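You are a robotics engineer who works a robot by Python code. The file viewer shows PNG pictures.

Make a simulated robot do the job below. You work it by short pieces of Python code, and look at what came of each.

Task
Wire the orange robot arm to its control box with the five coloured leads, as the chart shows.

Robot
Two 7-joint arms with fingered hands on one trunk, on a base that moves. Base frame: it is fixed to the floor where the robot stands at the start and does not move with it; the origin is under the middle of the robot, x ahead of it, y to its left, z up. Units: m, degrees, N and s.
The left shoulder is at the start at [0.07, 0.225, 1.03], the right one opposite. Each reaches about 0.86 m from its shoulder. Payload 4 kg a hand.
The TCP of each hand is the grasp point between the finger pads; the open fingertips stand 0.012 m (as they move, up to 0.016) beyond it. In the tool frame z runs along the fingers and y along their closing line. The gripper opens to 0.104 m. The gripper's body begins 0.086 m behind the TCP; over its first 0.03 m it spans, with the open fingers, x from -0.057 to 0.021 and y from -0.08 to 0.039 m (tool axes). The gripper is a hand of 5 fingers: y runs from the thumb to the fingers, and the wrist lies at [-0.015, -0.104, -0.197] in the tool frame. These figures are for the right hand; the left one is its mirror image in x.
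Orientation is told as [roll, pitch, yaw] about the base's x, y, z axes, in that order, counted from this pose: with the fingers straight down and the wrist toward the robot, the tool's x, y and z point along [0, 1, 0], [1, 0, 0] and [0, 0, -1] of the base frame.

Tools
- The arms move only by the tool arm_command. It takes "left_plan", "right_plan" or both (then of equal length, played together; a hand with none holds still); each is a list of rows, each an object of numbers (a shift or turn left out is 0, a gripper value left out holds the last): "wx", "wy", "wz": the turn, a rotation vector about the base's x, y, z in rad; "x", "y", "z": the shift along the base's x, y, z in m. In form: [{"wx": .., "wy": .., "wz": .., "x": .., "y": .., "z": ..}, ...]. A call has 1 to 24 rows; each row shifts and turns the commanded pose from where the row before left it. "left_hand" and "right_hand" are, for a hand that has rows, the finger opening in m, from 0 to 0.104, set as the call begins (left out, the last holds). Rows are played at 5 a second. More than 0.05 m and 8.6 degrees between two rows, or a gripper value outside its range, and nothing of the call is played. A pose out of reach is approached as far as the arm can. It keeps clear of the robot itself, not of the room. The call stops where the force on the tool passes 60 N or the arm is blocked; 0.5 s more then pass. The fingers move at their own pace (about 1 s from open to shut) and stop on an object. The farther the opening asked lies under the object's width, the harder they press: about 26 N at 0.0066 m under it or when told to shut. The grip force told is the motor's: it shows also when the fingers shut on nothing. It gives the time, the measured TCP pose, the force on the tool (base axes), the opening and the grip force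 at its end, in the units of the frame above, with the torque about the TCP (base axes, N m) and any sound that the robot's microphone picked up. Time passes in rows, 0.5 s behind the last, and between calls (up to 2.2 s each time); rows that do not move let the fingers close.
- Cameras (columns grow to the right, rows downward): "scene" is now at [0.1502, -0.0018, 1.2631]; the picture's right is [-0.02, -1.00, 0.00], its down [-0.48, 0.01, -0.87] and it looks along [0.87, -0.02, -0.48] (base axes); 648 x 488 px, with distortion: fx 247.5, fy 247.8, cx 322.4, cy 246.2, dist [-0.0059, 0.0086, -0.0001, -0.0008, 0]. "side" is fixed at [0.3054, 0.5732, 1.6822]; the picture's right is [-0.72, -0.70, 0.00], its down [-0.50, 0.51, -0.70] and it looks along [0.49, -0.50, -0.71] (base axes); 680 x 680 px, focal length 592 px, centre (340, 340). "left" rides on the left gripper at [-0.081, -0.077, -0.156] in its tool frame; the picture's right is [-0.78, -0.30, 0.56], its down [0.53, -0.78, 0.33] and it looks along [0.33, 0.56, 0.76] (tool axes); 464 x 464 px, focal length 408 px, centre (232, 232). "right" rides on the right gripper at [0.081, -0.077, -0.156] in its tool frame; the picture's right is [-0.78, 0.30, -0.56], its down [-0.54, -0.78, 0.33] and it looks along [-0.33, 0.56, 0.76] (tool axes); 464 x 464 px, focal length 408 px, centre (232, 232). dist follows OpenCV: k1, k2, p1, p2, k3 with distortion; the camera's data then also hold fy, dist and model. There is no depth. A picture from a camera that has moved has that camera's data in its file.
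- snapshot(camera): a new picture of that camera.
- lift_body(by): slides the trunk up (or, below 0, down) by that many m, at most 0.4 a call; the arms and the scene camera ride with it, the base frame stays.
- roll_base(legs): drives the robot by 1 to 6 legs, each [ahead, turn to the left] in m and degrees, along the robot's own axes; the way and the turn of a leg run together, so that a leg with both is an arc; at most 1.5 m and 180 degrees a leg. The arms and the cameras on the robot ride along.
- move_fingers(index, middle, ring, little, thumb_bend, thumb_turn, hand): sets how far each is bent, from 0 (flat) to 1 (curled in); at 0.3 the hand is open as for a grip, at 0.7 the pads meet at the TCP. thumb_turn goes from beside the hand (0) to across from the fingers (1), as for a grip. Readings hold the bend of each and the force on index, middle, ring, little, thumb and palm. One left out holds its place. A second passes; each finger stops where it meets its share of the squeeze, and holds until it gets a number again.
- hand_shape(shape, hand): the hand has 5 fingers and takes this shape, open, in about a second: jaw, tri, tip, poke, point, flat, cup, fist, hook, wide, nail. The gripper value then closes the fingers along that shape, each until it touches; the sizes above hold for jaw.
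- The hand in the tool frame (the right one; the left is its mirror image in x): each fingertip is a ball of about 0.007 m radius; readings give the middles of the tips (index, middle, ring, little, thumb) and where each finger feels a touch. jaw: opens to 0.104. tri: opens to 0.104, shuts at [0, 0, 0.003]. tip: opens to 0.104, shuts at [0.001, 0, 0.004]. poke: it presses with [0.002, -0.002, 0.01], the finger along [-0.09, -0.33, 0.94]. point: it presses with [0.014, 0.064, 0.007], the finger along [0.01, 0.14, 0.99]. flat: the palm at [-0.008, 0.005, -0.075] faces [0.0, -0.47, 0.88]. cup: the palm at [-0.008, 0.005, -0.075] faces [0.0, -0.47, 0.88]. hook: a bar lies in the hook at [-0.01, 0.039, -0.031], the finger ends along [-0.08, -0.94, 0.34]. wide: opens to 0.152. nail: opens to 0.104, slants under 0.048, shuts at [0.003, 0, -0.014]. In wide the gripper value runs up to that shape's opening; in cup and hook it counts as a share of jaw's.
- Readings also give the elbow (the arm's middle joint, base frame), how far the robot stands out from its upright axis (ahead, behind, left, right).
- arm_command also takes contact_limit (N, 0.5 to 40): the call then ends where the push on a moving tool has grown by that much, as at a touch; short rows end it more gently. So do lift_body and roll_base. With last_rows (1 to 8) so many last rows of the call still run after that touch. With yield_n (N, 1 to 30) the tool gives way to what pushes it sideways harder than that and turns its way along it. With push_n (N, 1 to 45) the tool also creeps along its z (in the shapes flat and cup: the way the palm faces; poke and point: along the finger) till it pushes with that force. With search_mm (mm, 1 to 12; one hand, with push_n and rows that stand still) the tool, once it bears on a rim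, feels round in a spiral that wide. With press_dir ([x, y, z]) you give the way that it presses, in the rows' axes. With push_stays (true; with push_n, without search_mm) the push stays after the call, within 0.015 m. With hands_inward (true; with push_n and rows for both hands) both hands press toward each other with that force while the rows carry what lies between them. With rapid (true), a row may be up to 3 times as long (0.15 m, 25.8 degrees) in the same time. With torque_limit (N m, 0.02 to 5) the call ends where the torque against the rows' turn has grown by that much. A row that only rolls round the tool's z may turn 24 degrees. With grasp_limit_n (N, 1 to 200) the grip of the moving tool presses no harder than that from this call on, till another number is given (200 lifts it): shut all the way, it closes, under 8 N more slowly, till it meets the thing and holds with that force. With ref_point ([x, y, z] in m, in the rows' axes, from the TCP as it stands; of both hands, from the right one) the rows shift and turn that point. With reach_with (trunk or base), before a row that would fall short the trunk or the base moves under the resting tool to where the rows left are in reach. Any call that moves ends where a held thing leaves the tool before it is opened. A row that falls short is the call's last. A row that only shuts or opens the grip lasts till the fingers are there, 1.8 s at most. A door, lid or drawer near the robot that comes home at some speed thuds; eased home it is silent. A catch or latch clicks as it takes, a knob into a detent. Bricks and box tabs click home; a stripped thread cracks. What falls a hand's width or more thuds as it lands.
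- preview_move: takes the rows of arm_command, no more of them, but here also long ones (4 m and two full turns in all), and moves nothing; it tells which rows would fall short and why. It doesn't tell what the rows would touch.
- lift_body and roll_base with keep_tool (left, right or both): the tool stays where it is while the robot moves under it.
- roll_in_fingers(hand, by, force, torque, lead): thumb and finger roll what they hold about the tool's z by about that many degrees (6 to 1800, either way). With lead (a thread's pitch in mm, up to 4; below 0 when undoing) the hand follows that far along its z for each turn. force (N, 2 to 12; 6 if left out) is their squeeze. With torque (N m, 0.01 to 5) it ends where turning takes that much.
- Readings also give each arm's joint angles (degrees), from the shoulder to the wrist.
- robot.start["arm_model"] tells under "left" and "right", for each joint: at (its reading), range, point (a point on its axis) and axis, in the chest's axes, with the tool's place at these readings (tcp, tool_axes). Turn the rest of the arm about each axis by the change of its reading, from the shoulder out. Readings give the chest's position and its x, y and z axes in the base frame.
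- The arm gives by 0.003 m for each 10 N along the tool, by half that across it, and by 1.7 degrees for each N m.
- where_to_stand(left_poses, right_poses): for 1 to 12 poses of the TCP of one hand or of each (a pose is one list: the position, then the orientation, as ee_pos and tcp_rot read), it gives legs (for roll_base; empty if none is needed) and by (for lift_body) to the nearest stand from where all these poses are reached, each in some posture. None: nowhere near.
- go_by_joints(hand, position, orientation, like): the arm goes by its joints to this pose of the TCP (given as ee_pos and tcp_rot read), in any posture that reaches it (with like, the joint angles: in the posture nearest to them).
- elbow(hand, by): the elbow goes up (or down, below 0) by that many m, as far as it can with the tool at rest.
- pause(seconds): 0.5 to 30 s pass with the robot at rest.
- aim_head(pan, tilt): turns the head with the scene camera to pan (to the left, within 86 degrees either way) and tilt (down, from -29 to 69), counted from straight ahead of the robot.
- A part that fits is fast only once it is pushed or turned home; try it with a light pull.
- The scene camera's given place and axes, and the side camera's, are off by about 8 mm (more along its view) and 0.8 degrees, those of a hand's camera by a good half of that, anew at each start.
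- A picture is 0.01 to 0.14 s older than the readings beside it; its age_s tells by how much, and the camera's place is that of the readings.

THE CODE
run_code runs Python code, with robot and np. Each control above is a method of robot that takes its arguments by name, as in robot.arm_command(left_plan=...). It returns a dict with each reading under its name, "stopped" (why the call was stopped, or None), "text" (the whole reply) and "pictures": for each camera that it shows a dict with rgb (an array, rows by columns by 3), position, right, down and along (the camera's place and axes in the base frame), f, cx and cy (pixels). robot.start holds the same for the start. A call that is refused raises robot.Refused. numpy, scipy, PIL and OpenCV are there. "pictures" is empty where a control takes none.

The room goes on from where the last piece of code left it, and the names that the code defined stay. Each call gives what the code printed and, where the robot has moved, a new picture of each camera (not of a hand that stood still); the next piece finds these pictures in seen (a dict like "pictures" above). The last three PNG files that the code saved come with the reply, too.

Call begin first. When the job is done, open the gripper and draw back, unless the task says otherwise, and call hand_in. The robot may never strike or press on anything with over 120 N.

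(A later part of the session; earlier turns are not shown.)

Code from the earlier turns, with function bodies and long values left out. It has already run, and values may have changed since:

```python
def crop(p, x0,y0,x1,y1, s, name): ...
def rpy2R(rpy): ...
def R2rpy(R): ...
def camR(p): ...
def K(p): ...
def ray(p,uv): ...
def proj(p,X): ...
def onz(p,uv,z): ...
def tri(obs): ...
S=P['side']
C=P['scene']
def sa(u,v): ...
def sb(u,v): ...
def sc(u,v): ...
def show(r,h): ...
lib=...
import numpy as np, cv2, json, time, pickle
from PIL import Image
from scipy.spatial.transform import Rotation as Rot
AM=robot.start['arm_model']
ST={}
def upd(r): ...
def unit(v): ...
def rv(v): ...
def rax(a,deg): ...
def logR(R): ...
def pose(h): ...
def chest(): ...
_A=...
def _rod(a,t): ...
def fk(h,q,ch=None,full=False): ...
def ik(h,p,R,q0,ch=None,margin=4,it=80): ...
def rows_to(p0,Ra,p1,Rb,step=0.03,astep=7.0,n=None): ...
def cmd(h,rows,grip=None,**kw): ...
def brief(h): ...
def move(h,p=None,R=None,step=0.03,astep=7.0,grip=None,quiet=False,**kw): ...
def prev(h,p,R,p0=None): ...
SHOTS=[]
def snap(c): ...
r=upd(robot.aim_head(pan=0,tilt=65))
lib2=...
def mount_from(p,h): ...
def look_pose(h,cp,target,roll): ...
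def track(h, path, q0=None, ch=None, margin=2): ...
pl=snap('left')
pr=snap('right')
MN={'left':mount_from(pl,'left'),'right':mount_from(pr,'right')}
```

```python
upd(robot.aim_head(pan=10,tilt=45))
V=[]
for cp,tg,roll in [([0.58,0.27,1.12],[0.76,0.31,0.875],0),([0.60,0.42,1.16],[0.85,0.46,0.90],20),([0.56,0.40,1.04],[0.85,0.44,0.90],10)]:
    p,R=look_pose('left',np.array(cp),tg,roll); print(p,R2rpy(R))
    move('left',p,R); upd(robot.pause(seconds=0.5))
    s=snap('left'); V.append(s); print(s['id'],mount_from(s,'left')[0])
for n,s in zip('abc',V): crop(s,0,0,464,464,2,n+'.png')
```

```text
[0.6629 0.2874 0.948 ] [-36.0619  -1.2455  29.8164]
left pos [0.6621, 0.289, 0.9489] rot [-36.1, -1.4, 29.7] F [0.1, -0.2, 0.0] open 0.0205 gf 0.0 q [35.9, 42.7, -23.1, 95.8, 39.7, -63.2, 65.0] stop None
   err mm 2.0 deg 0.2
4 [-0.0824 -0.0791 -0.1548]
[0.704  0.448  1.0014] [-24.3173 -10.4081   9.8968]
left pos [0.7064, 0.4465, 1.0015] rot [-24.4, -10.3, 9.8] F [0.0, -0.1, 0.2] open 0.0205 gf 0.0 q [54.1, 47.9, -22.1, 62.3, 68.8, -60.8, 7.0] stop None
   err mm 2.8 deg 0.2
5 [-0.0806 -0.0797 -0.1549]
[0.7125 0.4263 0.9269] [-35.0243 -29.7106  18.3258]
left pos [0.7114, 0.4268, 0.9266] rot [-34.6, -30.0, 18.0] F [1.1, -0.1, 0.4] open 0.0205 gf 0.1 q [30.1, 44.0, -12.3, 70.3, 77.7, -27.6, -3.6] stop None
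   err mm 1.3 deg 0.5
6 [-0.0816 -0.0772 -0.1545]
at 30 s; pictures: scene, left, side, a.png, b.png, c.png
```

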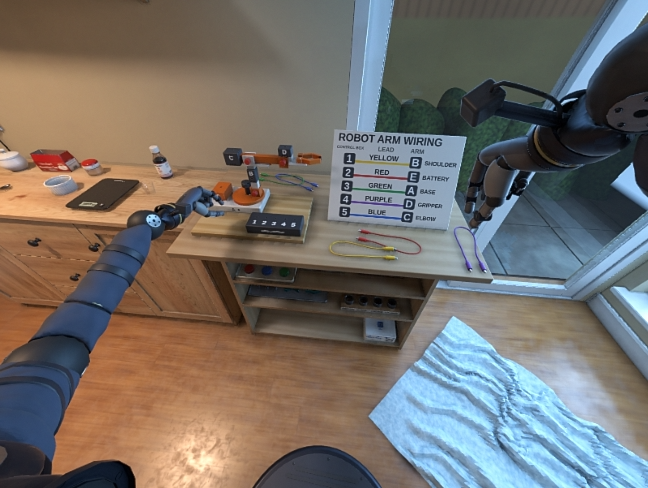

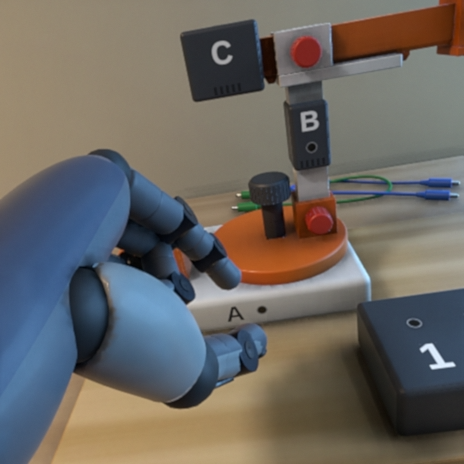

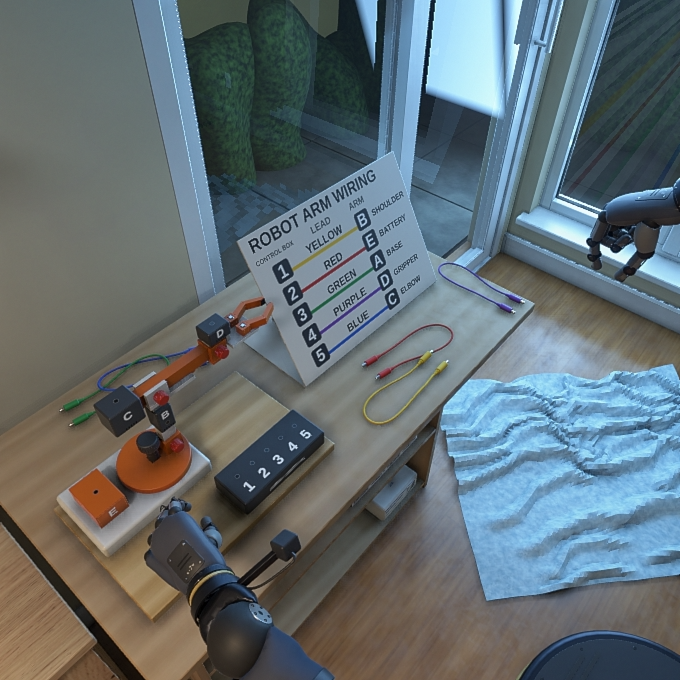

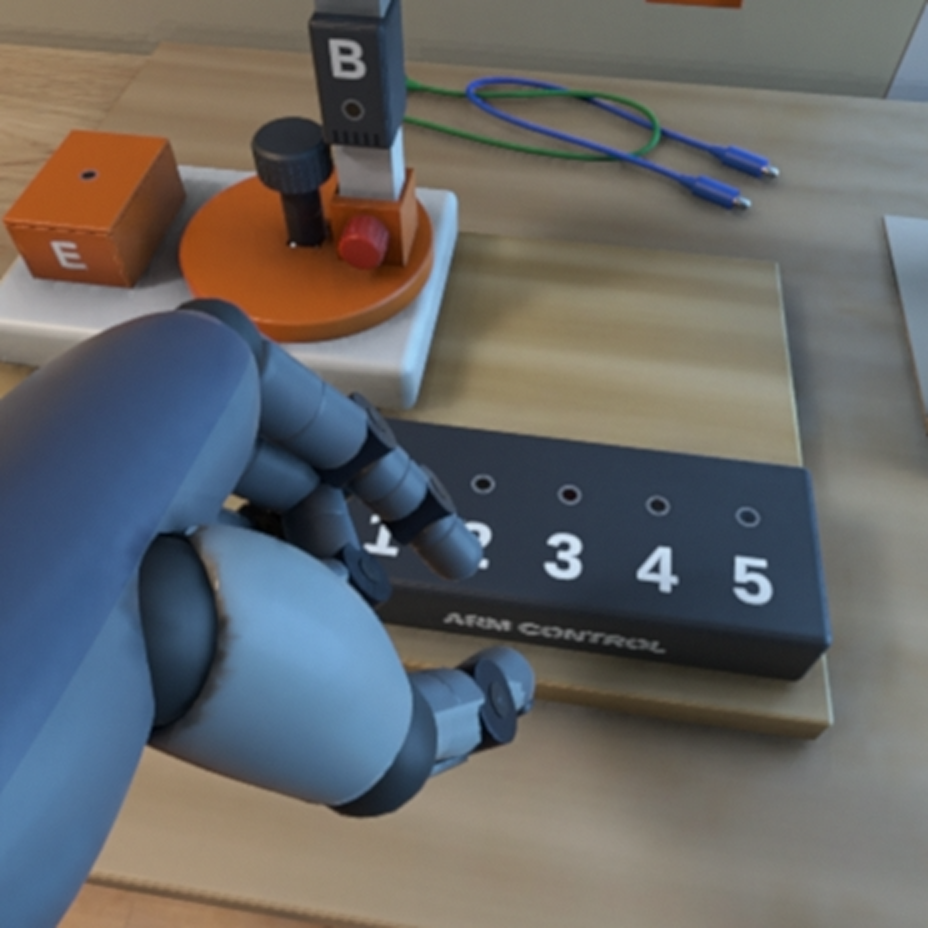

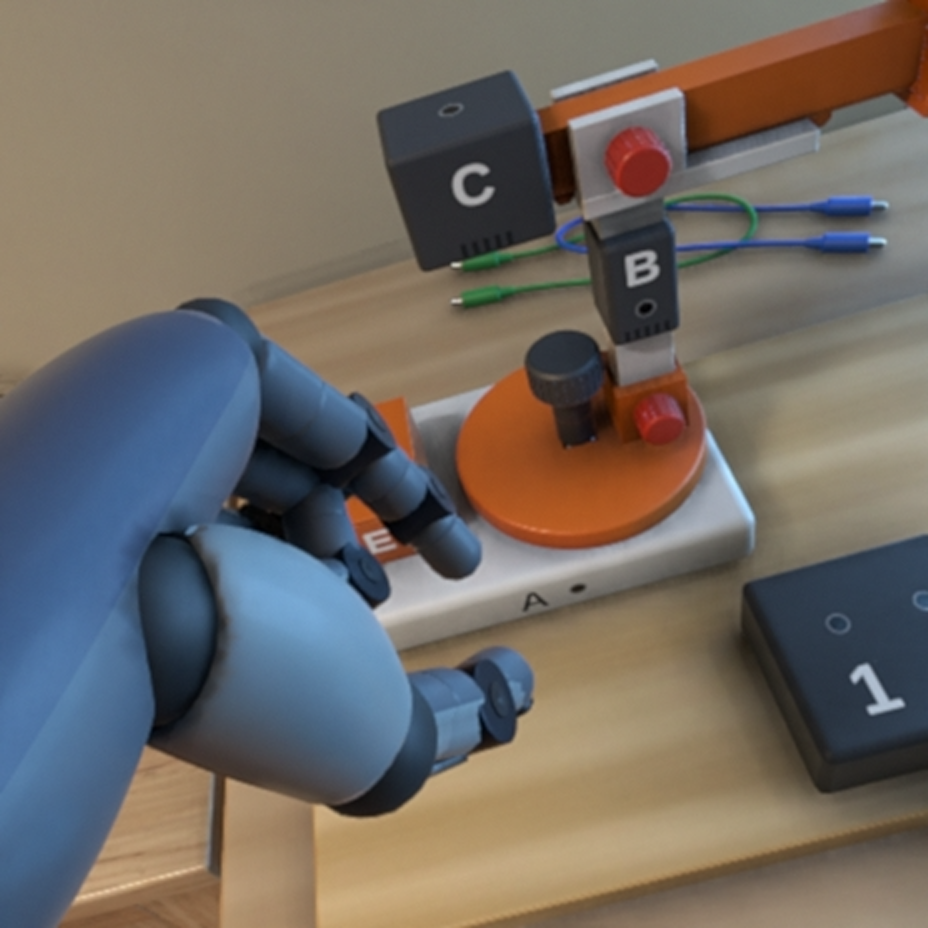

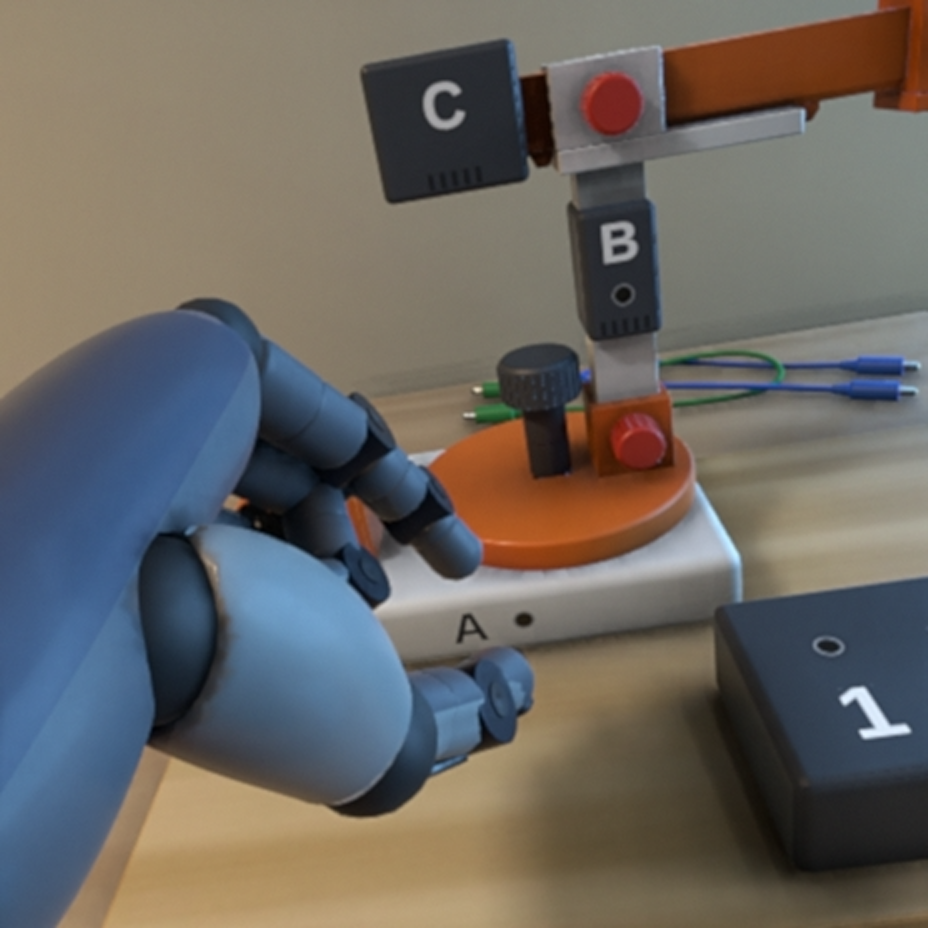

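```python
def h2(u,v): return (u/2-0.25,v/2-0.25)
a,b,c=V
T={}
def tt(n,obs):
    X,e=tri(obs);T[n]=X;print(n,X,e)
tt('B',[(a,h2(351,109)),(b,h2(645,308)),(c,h2(623,294))])
tt('A',[(b,h2(578,588)),(c,h2(524,620))])
tt('s1',[(b,h2(838,623)),(c,h2(828,646)),(pl,(231,211))])
tt('s2',[(a,h2(483,483)),(b,h2(925,600)),(pl,(249,196))])
tt('s5',[(a,h2(748,516)),(pl,(309,149))])
tt('bluetip near',[(a,h2(750,205)),(b,h2(886,243)),(c,h2(917,391))])
tt('bluetip far',[(a,h2(778,173)),(b,h2(888,205)),(c,h2(920,366))])
tt('greentip near',[(b,h2(451,301)),(c,h2(463,415))])
tt('greentip far',[(b,h2(451,265)),(c,h2(473,390))])
tt('knob',[(a,h2(290,138)),(b,h2(563,352)),(c,h2(538,360))])
tt('redlow',[(a,h2(362,248)),(b,h2(661,424)),(c,h2(641,445))])
tt('redhigh',[(b,h2(643,168)),(c,h2(612,103))])
tt('Ctl',[(b,h2(384,158)),(c,h2(363,72))])
tt('Ctr',[(b,h2(538,124)),(c,h2(514,42))])
tt('Cbl',[(b,h2(422,270)),(c,h2(388,203))])
tt('box fl top',[(b,h2(822,760)),(c,h2(800,784))])
tt('box bl top',[(b,h2(745,586)),(c,h2(717,607))])
tt('box fl bot',[(b,h2(822,792)),(c,h2(798,868))])
tt('base fr bot',[(a,h2(410,408)),(b,h2(752,552))])
for n,uv,z in [('E',h2(89,175),0.9),('board fr',h2(831,722),0.83),('board br',h2(778,262),0.83),('box fr',h2(830,642),0.87),('box br',h2(808,468),0.87)]: print(n,onz(a,uv,z))
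```

```text
B [0.8496 0.3724 0.9583] [[0.0, -0.6], [0.1, 0.4], [-0.1, 0.2]]
A [0.7996 0.4214 0.8584] [[0.1, -0.0], [-0.2, -0.0]]
s1 [0.7504 0.3325 0.8771] [[-0.3, -1.1], [-0.6, -1.5], [0.7, 1.1]]
s2 [0.7519 0.3009 0.8777] [[-0.0, -2.8], [0.5, -0.7], [1.1, 1.6]]
s5 [0.7561 0.2054 0.8799] [[0.9, -2.5], [0.6, 1.5]]
bluetip near [1.0143 0.195  0.8306] [[-0.4, -1.2], [0.2, 0.1], [0.5, 0.9]]
bluetip far [1.05   0.1785 0.8311] [[-0.2, -1.1], [0.0, 0.3], [0.4, 0.6]]
greentip near [1.0648 0.464  0.8327] [[-0.3, 0.2], [0.2, -0.1]]
greentip far [1.1059 0.4597 0.834 ] [[0.2, -0.0], [-0.3, 0.0]]
knob [0.8645 0.4056 0.9335] [[0.6, -0.6], [-0.3, 1.1], [-0.2, -0.5]]
redlow [0.8414 0.3715 0.902 ] [[0.2, -1.1], [0.7, 0.7], [-0.7, 0.4]]
redhigh [0.8381 0.3716 1.0221] [[-0.8, 0.4], [0.7, -0.3]]
Ctl [0.8478 0.4489 1.0432] [[0.2, -0.1], [-0.3, 0.1]]
Ctr [0.8413 0.4002 1.0436] [[0.6, -0.2], [-0.7, 0.2]]
Cbl [0.8444 0.4484 1.0027] [[-0.1, 0.1], [0.0, -0.0]]
box fl top [0.7036 0.3548 0.8751] [[1.5, -0.2], [-2.2, 0.2]]
box bl top [0.7728 0.3585 0.8763] [[0.1, -0.0], [-0.3, -0.0]]
box fl bot [0.7035 0.3538 0.8458] [[-0.3, 0.0], [0.3, -0.1]]
base fr bot [0.8065 0.3444 0.8457] [[0.4, -1.0], [-0.0, 1.1]]
E [0.8659 0.5105 0.9   ]
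board fr [0.7064 0.1628 0.83  ]
board br [0.9638 0.1789 0.83  ]
box fr [0.7162 0.1765 0.87  ]
box br [0.7885 0.1813 0.87  ]
at 30 s; pictures: none, as the robot has not moved
```

```python
move('left',[0.55,0.25,1.10],rpy2R([-20,-20,0]))
Q,w=track('left',[(np.array([0.5,0.15,1.08]),rpy2R([0,0,-60]))]);print(Q[-1],w)
move('left',[0.5,0.15,1.08],rpy2R([0,0,-60]),grip=0.011)
p,R=pose('left'); tg=p+R@np.array([0,0,-0.05])
for d in [R[:,1]]:
  cp=tg+0.33*d
  for roll in range(-180,180,30):
    pp,RR=look_pose('right',cp,tg,roll); Q,w=track('right',[(pp,RR)])
    print(roll,pp,R2rpy(RR).round(0),Q[-1].round(0),round(w,3))
cp=tg-0.33*R[:,0]
for roll in range(-180,180,30):
    pp,RR=look_pose('right',cp,tg,roll); Q,w=track('right',[(pp,RR)])
    print(roll,pp,R2rpy(RR).round(0),Q[-1].round(0),round(w,3))
```

```text
left pos [0.5493, 0.2479, 1.0994] rot [-20.0, -20.0, 0.2] F [0.4, 0.3, -0.8] open 0.0205 gf 0.0 q [39.3, 55.6, -14.6, 123.0, 56.1, -73.0, 44.6] stop None
   err mm 2.3 deg 0.2
[ 63.7564  41.3002 -35.5246 109.3506  83.4319 -92.7906  -3.8159] 5.109551928260762e-05
left pos [0.5017, 0.1509, 1.0803] rot [0.2, -0.1, -60.3] F [-0.1, -0.1, 0.3] open 0.0102 gf 0.1 q [63.5, 40.9, -34.9, 109.1, 83.2, -93.3, -4.4] stop None
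   err mm 1.9 deg 0.4
-180 [0.5719 0.0279 1.165 ] [-122.   51.  148.] [ 65.  24. -43.  78. 125. -76. 154.] 0.0
-150 [0.5868 0.0364 1.1603] [-90.  32. 169.] [ 86.  25. -74.  64. 149. -79. 170.] 0.0
-120 [0.5977 0.0426 1.1476] [-71.   8. 176.] [  93.   -4.  -92.    6.  162. -113.  170.] 0.077
-90 [0.6017 0.0448 1.1303] [-54. -17. 174.] [  93.   -2.  -87.   14.  162. -113. -147.] 0.025
-60 [0.5976 0.0425 1.1131] [-32. -40. 163.] [  89.   -1.  -81.   17.  162. -113. -118.] 0.065
-30 [0.5866 0.0362 1.1006] [  8. -55. 133.] [  90.  -21.  -74.    4.  162. -113.  -96.] 0.214
0 [0.5716 0.0276 1.0961] [ 58. -51.  92.] [  78.   -2.  -65.   15.  162. -113.  -57.] 0.12
30 [0.5566 0.0191 1.1008] [ 89. -32.  71.] [  80.  -10.  -26.    4.  127. -113.  -33.] 0.094
60 [0.5457 0.0129 1.1135] [109.  -8.  64.] [  59.   -1.  -22.   35.  129. -103.   12.] 0.0
90 [0.5418 0.0107 1.1308] [126.  17.  65.] [ 48.   6. -20.  61. 125. -88.  52.] 0.0
120 [0.5459 0.0131 1.148 ] [148.  40.  76.] [ 45.  12. -22.  76. 119. -80.  90.] 0.0
150 [0.5569 0.0194 1.1605] [-173.   55.  106.] [ 51.  18. -28.  82. 117. -77. 126.] 0.0
-180 [0.3784 0.0804 1.1643] [-122.   51.   57.] [ 134.  -15. -102.  132.   52. -102.   -7.] 0.0
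-150 [0.3869 0.0655 1.1595] [-91.  32.  79.] [ 120.   -1.  -94.  137.   44. -100.    3.] 0.0
-120 [0.3932 0.0546 1.1468] [-71.   8.  86.] [104.  12. -84. 142.  35. -95.  13.] 0.0
-90 [0.3955 0.0507 1.1296] [-54. -17.  84.] [ 89.  22. -77. 142.  29. -83.  25.] 0.025
-60 [0.3932 0.0549 1.1124] [-32. -40.  73.] [ 71.  31. -71. 142.  17. -64.  40.] 0.041
-30 [0.3869 0.0659 1.0998] [  7. -55.  43.] [ 45.  33. -63. 142.  -3. -47.  60.] 0.047
0 [0.3784 0.0809 1.0953] [ 58. -51.   2.] [ 22.  26. -57. 142. -22. -39.  81.] 0.054
30 [0.3698 0.0958 1.1001] [ 90. -32. -20.] [  4.  14. -53. 138. -40. -29. 106.] 0.06
60 [0.3636 0.1067 1.1128] [109.  -8. -26.] [ -9.   0. -54. 133. -62. -25. 138.] 0.064
90 [0.3613 0.1106 1.13  ] [126.  17. -25.] [-14.  -8. -60. 129. -78. -34. 170.] 0.071
120 [0.3636 0.1065 1.1472] [148.  40. -14.] [-28. -21. -62. 133. -66. -32. 170.] 0.072
150 [0.3698 0.0954 1.1598] [-172.   55.   16.] [-38. -21. -61. 142. -43. -32. 170.] 0.098
at 35 s; pictures: scene, left, side
```

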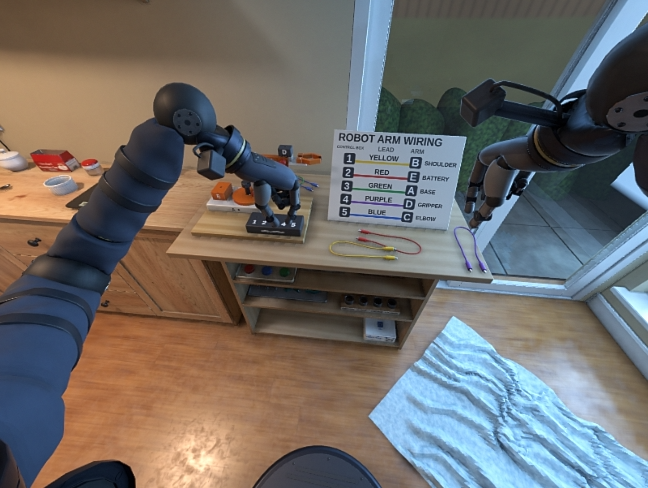

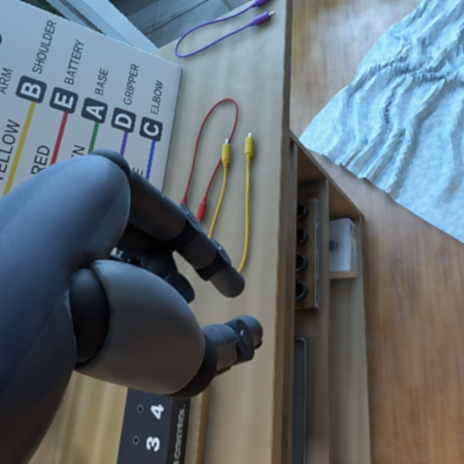

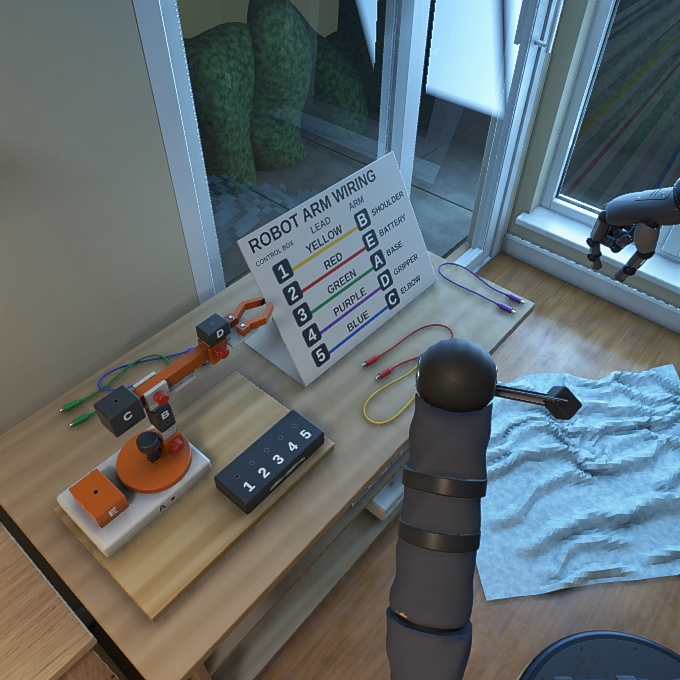

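```python
move('left',[0.52,0.20,1.10],rpy2R([0,0,-90]))
p,R=pose('left'); tg=p+R@np.array([0,0,-0.04]); cp=tg+0.30*R[:,1]
pp,RR=look_pose('right',cp,tg,100); print(pp,R2rpy(RR))
mid=(np.array([0.52,-0.1,1.15]),rpy2R([50,0,45]))
Q,w=track('right',[mid,(pp,RR)]);print(Q[-1],w)
move('right',*mid); move('right',pp,RR)
v1=snap('right')
move('left',[0.56,0.20,1.10],rpy2R([0,0,0]))
v2=snap('right')
crop(v1,0,0,464,464,2,'a.png');crop(v2,0,0,464,464,2,'b.png')
```

```text
left pos [0.5193, 0.2003, 1.099] rot [-0.2, 0.2, -90.0] F [-0.7, 0.1, -0.1] open 0.0102 gf 0.2 q [71.8, 40.9, -38.6, 88.5, 101.8, -102.5, -41.6] stop None
   err mm 1.3 deg 0.3
[0.4855 0.0884 1.1448] [132.3382  24.9982  37.9188]
[ 29.6689  14.1903 -33.7337 107.6434  96.2798 -34.1959  85.1098] 0.0002378985595161113
right pos [0.5181, -0.1001, 1.1505] rot [50.0, -0.3, 44.7] F [0.1, -0.3, -0.3] open 0.0194 gf 0.0 q [65.9, 33.8, -32.6, 85.0, 108.0, -88.6, 20.0] stop None
   err mm 2.0 deg 0.4
right pos [0.4862, 0.0893, 1.1443] rot [132.4, 25.0, 38.5] F [-0.2, -0.1, 0.2] open 0.0194 gf 0.1 q [34.0, 19.3, -40.2, 107.1, 104.4, -27.9, 81.6] stop None
   err mm 1.2 deg 0.6
left pos [0.56, 0.1975, 1.0984] rot [0.3, 0.2, 0.1] F [-0.8, -0.9, 0.0] open 0.0102 gf 0.0 q [74.8, 41.8, -47.9, 109.2, 55.8, -102.7, 49.3] stop None
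   err mm 3.0 deg 0.4
at 45 s; pictures: scene, right, left, side, a.png, b.png
```

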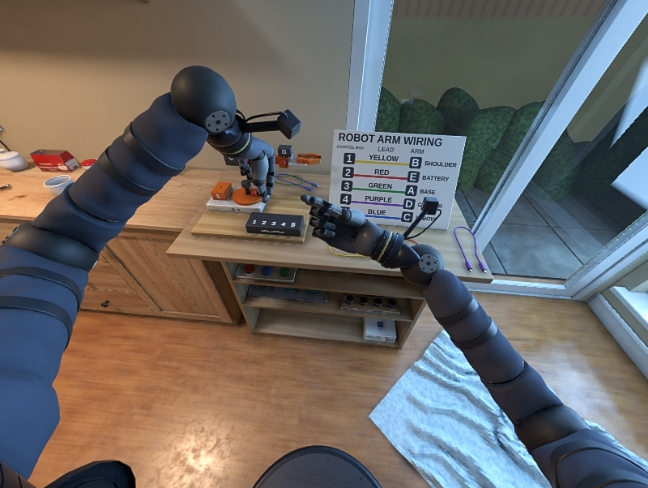

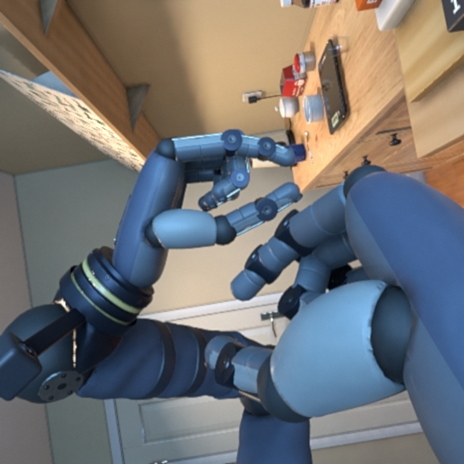

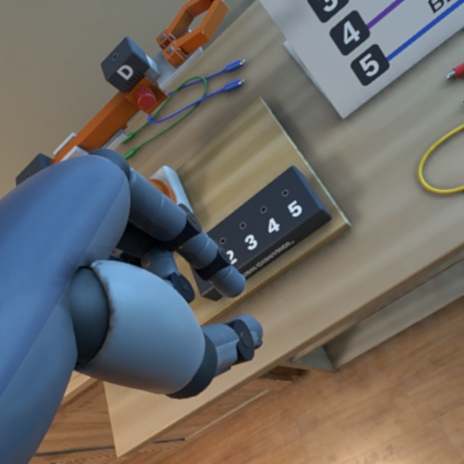

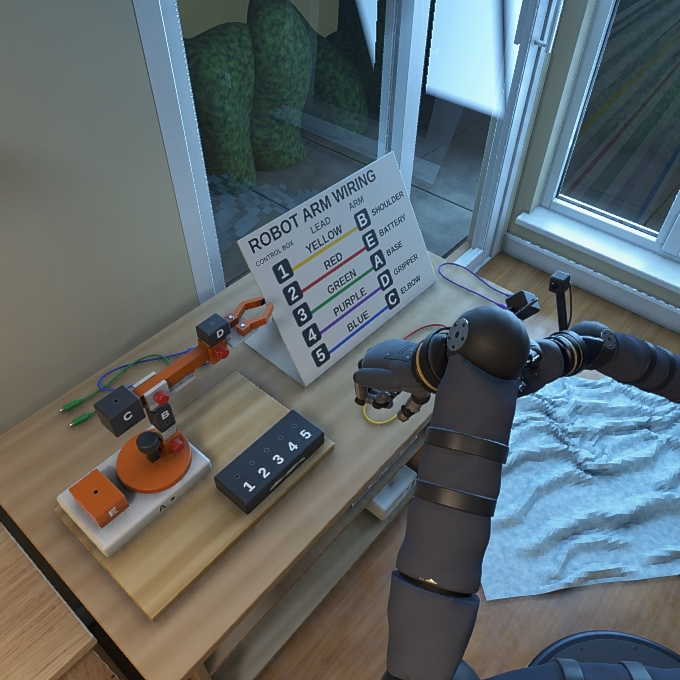

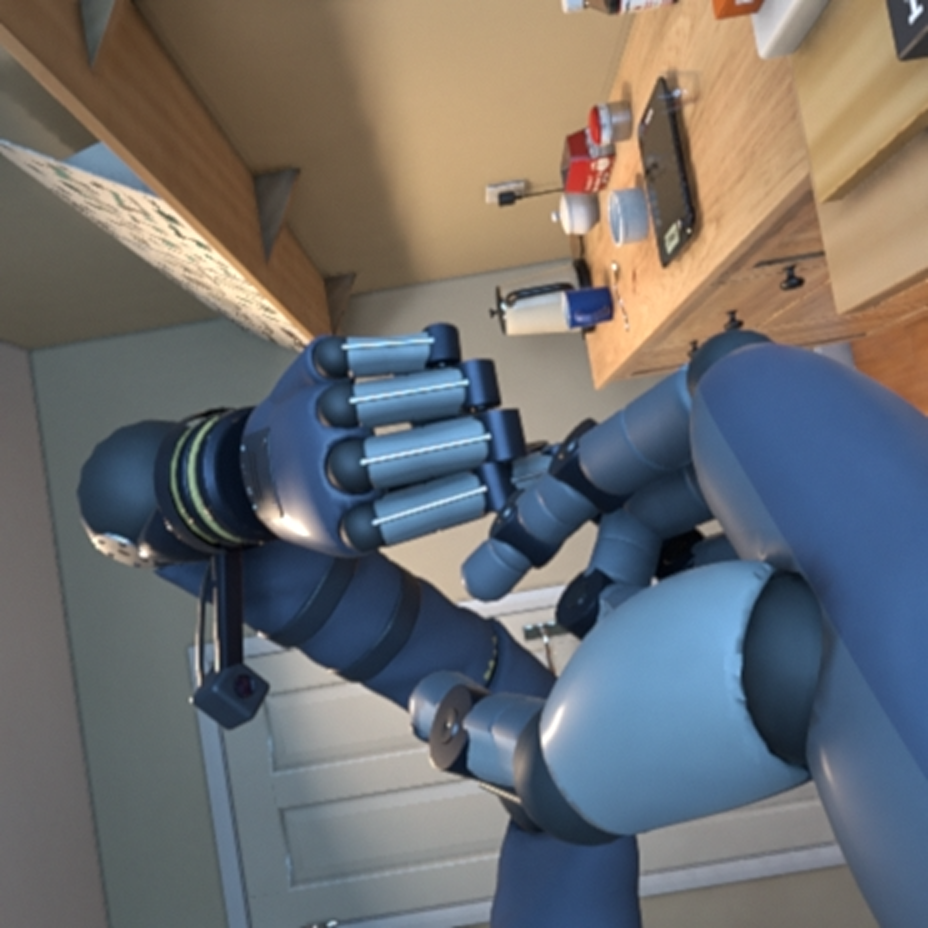

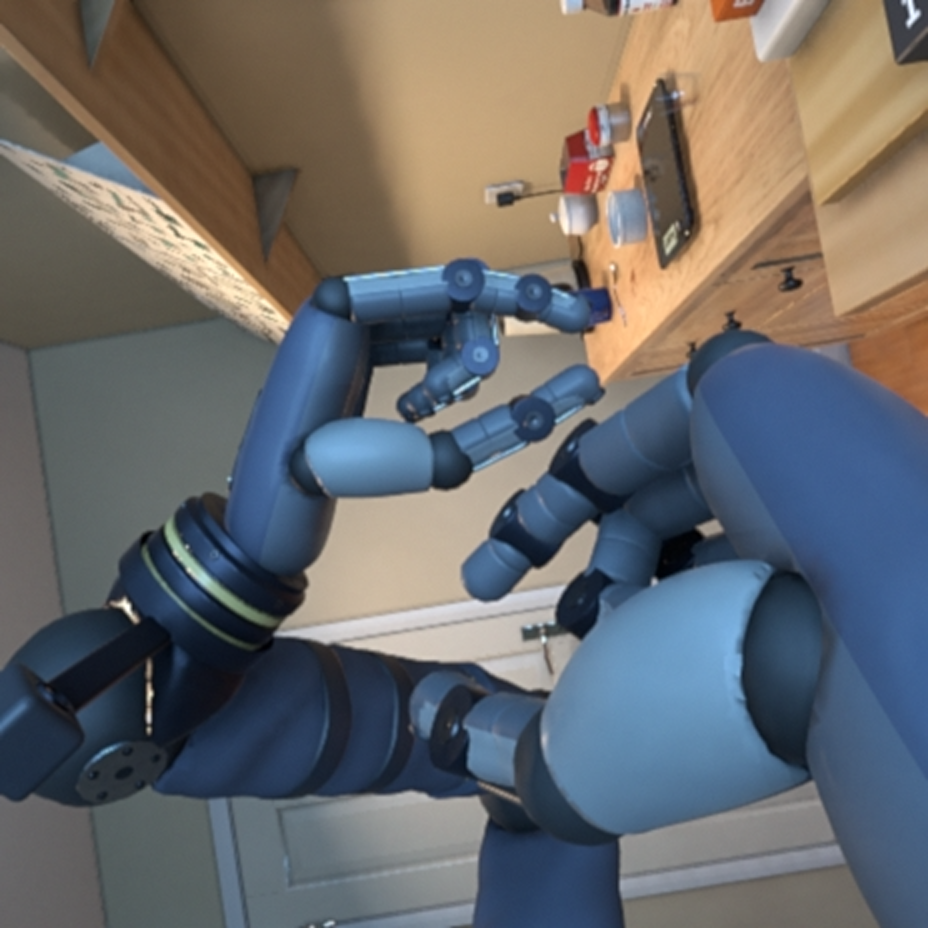

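```python
def in_tool(p,h):
    t=np.array(p['st'][h+'_ee_pos']);R=rpy2R(p['st'][h+'_tcp_rot']);q=dict(p)
    q['position']=R.T@(np.array(p['position'])-t)
    for k in('right','down','along'): q[k]=R.T@np.array(p[k])
    return q
w1,w2=in_tool(v1,'left'),in_tool(v2,'left')
print('iMCP',tri([(w1,h2(362,527)),(w2,h2(331,297))]))
print('iPIP',tri([(w1,h2(500,487)),(w2,h2(463,279))]))
print('cam',tri([(w1,h2(232,697)),(w2,h2(15,730))]))
def onpl(p,uv,n,d):
    o,v=ray(p,uv);n=np.array(n,float);return o+v*(d-n@o)/(n@v)
for n,uv,y in [('mMCP',(346,465),0.032),('rMCP',(337,404),0.03),('lMCP',(330,357),0.024),('mPIP',(507,433),0.03),('rPIP',(481,383),0.028),('lPIP',(441,345),0.022),('mPIPtop',(524,433),0.03),('lPIPcorner',(456,325),0.022),('rPIPcorner',(495,360),0.028),('mPIPcorner',(518,410),0.03)]:
    print(n,onpl(w1,h2(*uv),[0,1,0],y))
for n,uv,x in [('iDIP',(533,293),-0.003),('itip',(572,312),-0.001),('mDIP',(480,355),0.01),('mtip',(413,407),0.01),('tMCP',(450,463),-0.005),('tIP',(533,418),0),('ttip',(580,385),0),('tCMC',(305,470),-0.01),('flange',(215,575),0.015),('flange e1',(150,530),0.015),('flange e2',(275,640),0.015),('ball',(85,705),0.015),('ball e',(85,805),0.015)]:
    print(n,onpl(w2,h2(*uv),[1,0,0],x))
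print(ST['left_fingertips'])
p,R,pts,axs=fk('left',ST['left_joint angles'],full=True); print((pts-p)@R, axs@R)
```

```text
iMCP (array([-0.0149,  0.0251, -0.0761]), [[0.3, -0.1], [-0.3, 0.0]])
iPIP (array([-0.0093,  0.0249, -0.029 ]), [[-1.0, 0.1], [1.0, -0.2]])
cam (array([-0.0902, -0.0862, -0.1651]), [[1.2, -0.9], [-3.0, -0.2]])
mMCP [ 0.0063  0.032  -0.0771]
rMCP [ 0.0267  0.03   -0.077 ]
lMCP [ 0.0433  0.024  -0.0776]
mPIP [ 0.008   0.03   -0.0233]
rPIP [ 0.0259  0.028  -0.029 ]
lPIP [ 0.0414  0.022  -0.0401]
mPIPtop [ 0.0071  0.03   -0.0178]
lPIPcorner [ 0.0472  0.022  -0.0339]
rPIPcorner [ 0.0326  0.028  -0.0231]
mPIPcorner [ 0.0149  0.03   -0.0185]
iDIP [-0.003   0.0171 -0.0055]
itip [-0.001   0.0084  0.0075]
mDIP [ 0.01   -0.0001 -0.0275]
mtip [ 0.01   -0.0152 -0.0555]
tMCP [-0.005  -0.0382 -0.045 ]
tIP [ 0.     -0.0271 -0.0127]
ttip [ 0.     -0.0181  0.0062]
tCMC [-0.01   -0.0322 -0.0956]
flange [ 0.015  -0.0656 -0.1411]
flange e1 [ 0.015  -0.0445 -0.1627]
flange e2 [ 0.015  -0.0939 -0.1226]
ball [ 0.015  -0.1064 -0.1985]
ball e [ 0.015  -0.1443 -0.205 ]
[[-0.001, 0.0115, 0.0044], [0.0096, -0.0043, -0.047], [0.025, -0.0066, -0.0548], [0.0361, -0.0079, -0.0617], [-0.0004, -0.0139, 0.0027]]
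[[-0.0427 -0.4901 -0.0787]
 [ 0.0273 -0.49   -0.0783]
 [ 0.093  -0.4185 -0.059 ]
 [ 0.2354 -0.2388 -0.0244]
 [ 0.171  -0.1836 -0.0795]
 [ 0.015  -0.1044 -0.1973]
 [ 0.015  -0.0713 -0.1534]] [[-1.     -0.0021 -0.005 ]
 [ 0.0043  0.2572 -0.9663]
 [-0.6641 -0.7218 -0.195 ]
 [-0.5043  0.24    0.8295]
 [ 0.7396 -0.3757  0.5584]
 [-0.6521 -0.6055  0.4562]
 [ 0.     -0.6018 -0.7987]]
at 45 s; pictures: none, as the robot has not moved
```

```python
move('right',[0.50,-0.1,1.15],rpy2R([50,0,45]))
move('right',[0.48,-0.17,1.12],rpy2R([10,-20,10]))
move('left',[0.48,0.2,1.12],rpy2R([-10,-20,-10]))
r=upd(robot.roll_base(legs=[[0,40],[0.2,0],[0,-37]]))
print(r['text'])
```

```text
right pos [0.5005, -0.1013, 1.1502] rot [49.9, -0.2, 45.4] F [0.3, -0.4, -0.3] open 0.0194 gf 0.0 q [64.1, 35.1, -31.2, 89.8, 108.6, -88.4, 22.5] stop None
   err mm 1.4 deg 0.5
right pos [0.479, -0.1681, 1.1197] rot [10.2, -20.0, 9.7] F [0.4, -0.4, -0.2] open 0.0194 gf 0.0 q [60.2, 57.4, -35.5, 137.5, 55.6, -82.2, 57.5] stop None
   err mm 2.2 deg 0.3
left pos [0.483, 0.2001, 1.1196] rot [-9.9, -20.1, -9.9] F [0.4, -0.3, 0.0] open 0.0102 gf 0.0 q [57.3, 64.5, -32.0, 136.3, 60.3, -76.3, 53.4] stop None
   err mm 3.0 deg 0.2
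time: 57.3
left_ee_pos: [0.6225, 0.3553, 1.118]
left_tcp_rot: [-10.1, -19.9, -6.7]
left_wrist_force: [0.2, 0.8, -0.8]
left_torque: [-0.04, -0.01, -0.03]
left_opening: 0.0102
left_grip_force: 0.0
left_shape: tip
left_bend: [0.65, 0.93, 0.95, 0.96, 0.66, 1.0]
left_finger forces: [0.0, 0.1, 0.0, 0.1, 0.0, 0.0]
left_fingertips: [[-0.001, 0.0115, 0.0044], [0.0096, -0.0043, -0.047], [0.025, -0.0066, -0.0548], [0.0361, -0.0079, -0.0617], [-0.0004, -0.0139, 0.0027]]
left_joint angles: [57.3, 64.6, -31.9, 136.2, 60.6, -76.3, 53.4]
left_elbow: [0.3326, 0.6591, 1.109]
right_ee_pos: [0.6407, -0.0132, 1.1198]
right_tcp_rot: [10.4, -19.9, 12.8]
right_wrist_force: [-0.9, 0.7, 0.3]
right_torque: [0.0, 0.02, -0.02]
right_opening: 0.0194
right_grip_force: 0.0
right_shape: tip
right_bend: [0.62, 0.93, 0.95, 0.96, 0.63, 1.0]
right_finger forces: [0.0, 0.0, 0.0, 0.1, 0.0, 0.0]
right_fingertips: [[-0.0002, 0.0172, 0.0038], [-0.0093, -0.0041, -0.0467], [-0.0247, -0.0071, -0.0561], [-0.0361, -0.0072, -0.0619], [0.0002, -0.018, 0.0033]]
right_joint angles: [60.7, 57.2, -35.3, 137.2, 56.3, -82.6, 57.2]
right_elbow: [0.423, -0.3542, 1.1017]
trunk travel left (down, up): [-0.673, 0.267]
robot x, y, heading: [0.1547, 0.1323, 3.0]
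stands out: [0.516, 0.27, 0.597, 0.572]
chest position: [0.1526, 0.131, 1.1769]
chest axes: [[0.9986, 0.0528, -0.0001], [-0.0528, 0.9986, -0.0006], [0.0001, 0.0006, 1.0]]
head pan, tilt: [9.9, 44.9]
at 57 s; pictures: scene, right, left, side
```

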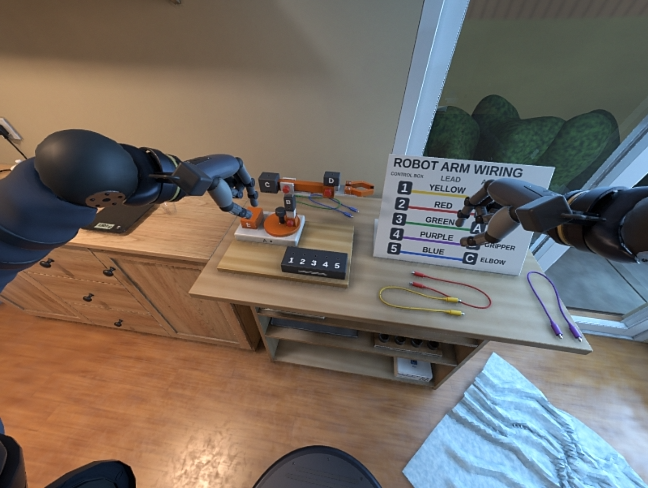

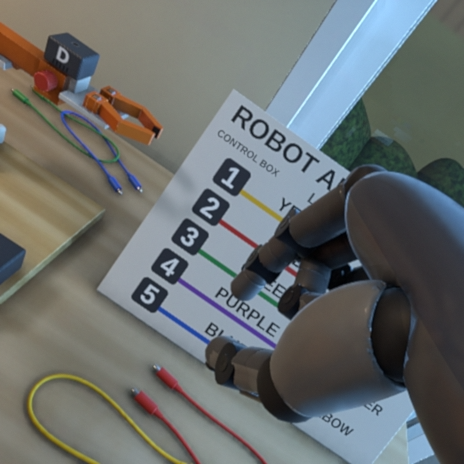

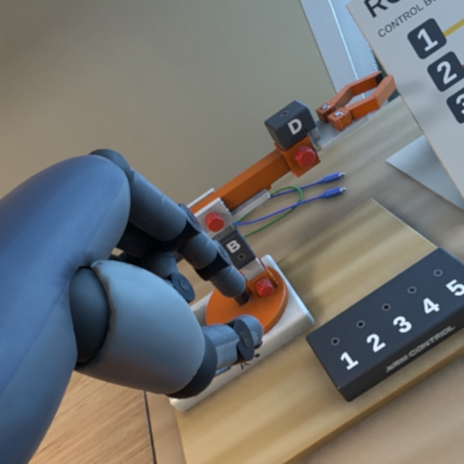

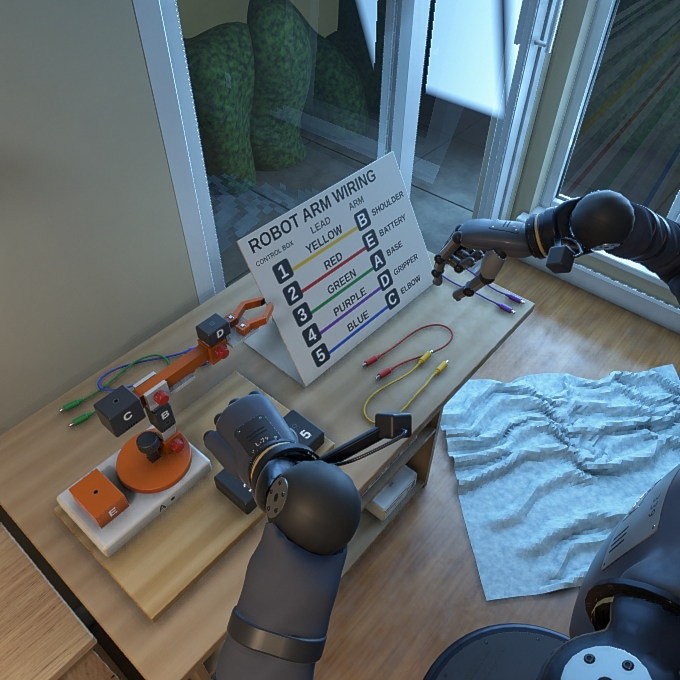

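```python
lib3=r'''
def _chain(pts,r,n=3):
    out=[]
    for a,b in zip(pts[:-1],pts[1:]):
        for t in np.linspace(0,1,n,endpoint=False): out.append(list(np.array(a)*(1-t)+np.array(b)*t)+[r])
    out.append(list(pts[-1])+[r]); return out
def hand_spheres(h,op=0.012):
    d=(op-0.012)/2
    s=_chain([(0.015,0.025,-0.076),(0.009,0.025+0.5*d,-0.029),(0.004,0.021+0.85*d,-0.010),(0.001,0.0135+d,0.004)],0.0075,4)
    s+=_chain([(0.005,-0.038-0.3*d,-0.045),(0,-0.025-0.75*d,-0.014),(0,-0.0135-d,0.003)],0.0075,4)
    s+=_chain([(0.01,-0.032,-0.096),(0.005,-0.038-0.3*d,-0.055)],0.014,3)
    s+=_chain([(-0.006,0.03,-0.077),(-0.008,0.03,-0.026),(-0.009,0,-0.027),(-0.009,-0.004,-0.047)],0.0085,3)
    s+=_chain([(-0.026,0.03,-0.077),(-0.026,0.028,-0.031),(-0.025,0,-0.034),(-0.025,-0.007,-0.055)],0.0085,3)
    s+=_chain([(-0.043,0.024,-0.077),(-0.041,0.022,-0.041),(-0.039,0,-0.045),(-0.036,-0.008,-0.061)],0.0085,3)
    for x in(0.005,-0.015,-0.037): s+=_chain([(x,0.012,-0.083),(x*0.6-0.006,-0.045,-0.115)],0.019,3)
    s+=[[-0.015,-0.064,-0.142,0.038],[-0.015,-0.082,-0.168,0.038],[-0.015,-0.104,-0.197,0.046]]
    s+=_chain([(0.02,-0.083,-0.168),(0.07,-0.088,-0.17)],0.013,3)+[[0.089,-0.086,-0.165,0.024]]
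    s=np.array(s)
    if h=='left': s[:,0]*=-1
    return s
def body_spheres(h,q,ch=None,op=0.012,pR=None):
    p,R,pts,axs=fk(h,q,ch,True)
    if pR is not None: p,R=pR
    s=hand_spheres(h,op); s[:,:3]=s[:,:3]@R.T+p
    arm=np.array(_chain([pts[3],pts[5]],0.052,7)+_chain([pts[1],pts[3]],0.062,5))
    return s,arm
def mkbox(c,hs,yaw=3.0,R=None): return (np.array(c,float),np.array(hs,float),rax([0,0,1],yaw) if R is None else R)
ENV={
'table':mkbox((0.905,0.11,0.80),(0.275,0.515,0.025),3.5),
'cab':mkbox((0.93,1.2,0.6),(0.25,0.59,0.26),3.5),
'board':mkbox((0.826,0.37,0.834),(0.135,0.195,0.009)),
'box':mkbox((0.742,0.268,0.86),(0.036,0.091,0.0175)),
'base':mkbox((0.863,0.448,0.856),(0.065,0.103,0.014)),
'turn':mkbox((0.864,0.405,0.877),(0.052,0.052,0.008)),
'knob':mkbox((0.864,0.405,0.91),(0.016,0.016,0.026)),
'batt':mkbox((0.865,0.51,0.886),(0.033,0.024,0.019)),
'column':mkbox((0.866,0.372,0.96),(0.017,0.015,0.08)),
'redlow':mkbox((0.85,0.372,0.902),(0.01,0.009,0.009)),
'redhigh':mkbox((0.85,0.372,1.022),(0.013,0.016,0.02)),
'C':mkbox((0.865,0.425,1.023),(0.023,0.025,0.021)),
'fore':mkbox((0.872,0.275,1.02),(0.028,0.125,0.022)),
'D':mkbox((0.872,0.256,1.055),(0.018,0.019,0.017)),
'chart':mkbox((0.925,-0.09,0.955),(0.006,0.215,0.155),R=rax([0,0,1],3.5)@rax([0,1,0],28.5)),
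'chartback':mkbox((1.03,-0.085,0.90),(0.07,0.215,0.10),3.5),
'wall':mkbox((1.30,0.3,1.2),(0.1,1.5,1.2),3.5),
'bottle':mkbox((1.05,0.86,0.93),(0.05,0.07,0.09)),
}
def env_dist(s,skip=()):
    best=(9,None)
    for n,(c,hs,R) in ENV.items():
        if n in skip: continue
        l=np.abs((s[:,:3]-c)@R)-hs
        d=np.linalg.norm(np.maximum(l,0),axis=1)+np.minimum(l.max(1),0)-s[:,3]
        i=d.argmin()
        if d[i]<best[0]: best=(float(d[i]),n+':%d'%i)
    return best
def ss_dist(a,b): return float((np.linalg.norm(a[:,None,:3]-b[None,:,:3],axis=2)-a[:,None,3]-b[None,:,3]).min())
def other(h): return 'left' if h=='right' else 'right'
def check(h,path,q0=None,ch=None,op=None,oth=True,skip=()):
    op=ST[h+'_opening'] if op is None else op
    Q,w=track(h,path,q0,ch); best=(9,None);bo=9
    o=np.vstack(body_spheres(other(h),ST[other(h)+'_joint angles'],op=ST[other(h)+'_opening']))
    for q in Q:
        s=np.vstack(body_spheres(h,q,ch,op)); d=env_dist(s,skip)
        if d[0]<best[0]: best=d
        if oth: bo=min(bo,ss_dist(s,o))
    return dict(ik=round(w,4),env=round(best[0],4),what=best[1],other=round(bo,3),q=Q[-1].round(0))
def go(h,p=None,R=None,clear=0.015,oclear=0.02,**kw):
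    p0,Ra=pose(h); p=p0 if p is None else np.asarray(p,float); R=Ra if R is None else R
    c=check(h,[(p,R)])
    if c['ik']>0.004 or c['env']<clear or c['other']<oclear: raise RuntimeError('path check failed %s %s'%(h,c))
    ok=move(h,p,R,**kw)
    if not ok: raise RuntimeError('move fell short')
def best_look(h,cp,tg,rolls=range(-180,180,15),clear=0.03,verbose=False):
    out=[];q0=np.array(ST[h+'_joint angles'])
    for roll in rolls:
        p,R=look_pose(h,np.array(cp,float),tg,roll); c=check(h,[(p,R)])
        if verbose: print(roll,p,R2rpy(R).round(0),c)
        if c['ik']<0.002 and c['env']>clear and c['other']>0.03: out.append((np.abs(c['q']-q0).max(),roll,p,R))
    out.sort(key=lambda t:t[0]); return out
'''
open('lib3.py','w').write(lib3); exec(lib3)
MN={'left':(np.array([-0.081,-0.077,-0.156]),MN['left'][1]),'right':(np.array([0.081,-0.077,-0.156]),MN['right'][1])}
CAL=[a,b,c,pl,snap('left')]
t0=time.time()
views=[([0.66,0.26,1.13],[0.74,0.33,0.877],0),([0.68,0.30,1.13],[0.72,0.30,0.877],45),([0.64,0.40,1.13],[0.73,0.27,0.877],10),([0.62,0.18,1.13],[0.76,0.33,0.877],-40),([0.60,0.30,1.06],[0.72,0.31,0.877],30),([0.70,0.44,1.25],[0.84,0.40,0.95],20),([0.72,0.30,1.28],[0.84,0.42,0.98],0),([0.74,0.52,1.22],[0.84,0.50,0.95],40)]
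for cp,tg,roll in views:
    p,R=look_pose('left',np.array(cp),tg,roll)
    try: go('left',p,R,quiet=True)
    except RuntimeError as e: print(e); continue
    upd(robot.pause(seconds=0.5)); CAL.append(snap('left'))
print(time.time()-t0,len(CAL))
def sheet(L,name,cols=4,s=1.0):
    ims=[cv2.resize(np.asarray(p['rgb'] if isinstance(p,dict) else p),None,fx=s,fy=s,interpolation=cv2.INTER_AREA if s<1 else cv2.INTER_CUBIC) for p in L]
    while len(ims)%cols: ims.append(np.zeros_like(ims[0]))
    Image.fromarray(np.vstack([np.hstack(ims[i:i+cols]) for i in range(0,len(ims),cols)])).save(name)
sheet(CAL[5:],'a.png',4,0.7)
```

```text
path check failed left {'ik': np.float64(0.0001), 'env': 0.0076, 'what': 'box:11', 'other': 0.155, 'q': array([ 35.,  47., -41., 113.,  48., -67.,  48.])}
42.664406538009644 12
at 82 s; pictures: scene, left, side, a.png
```

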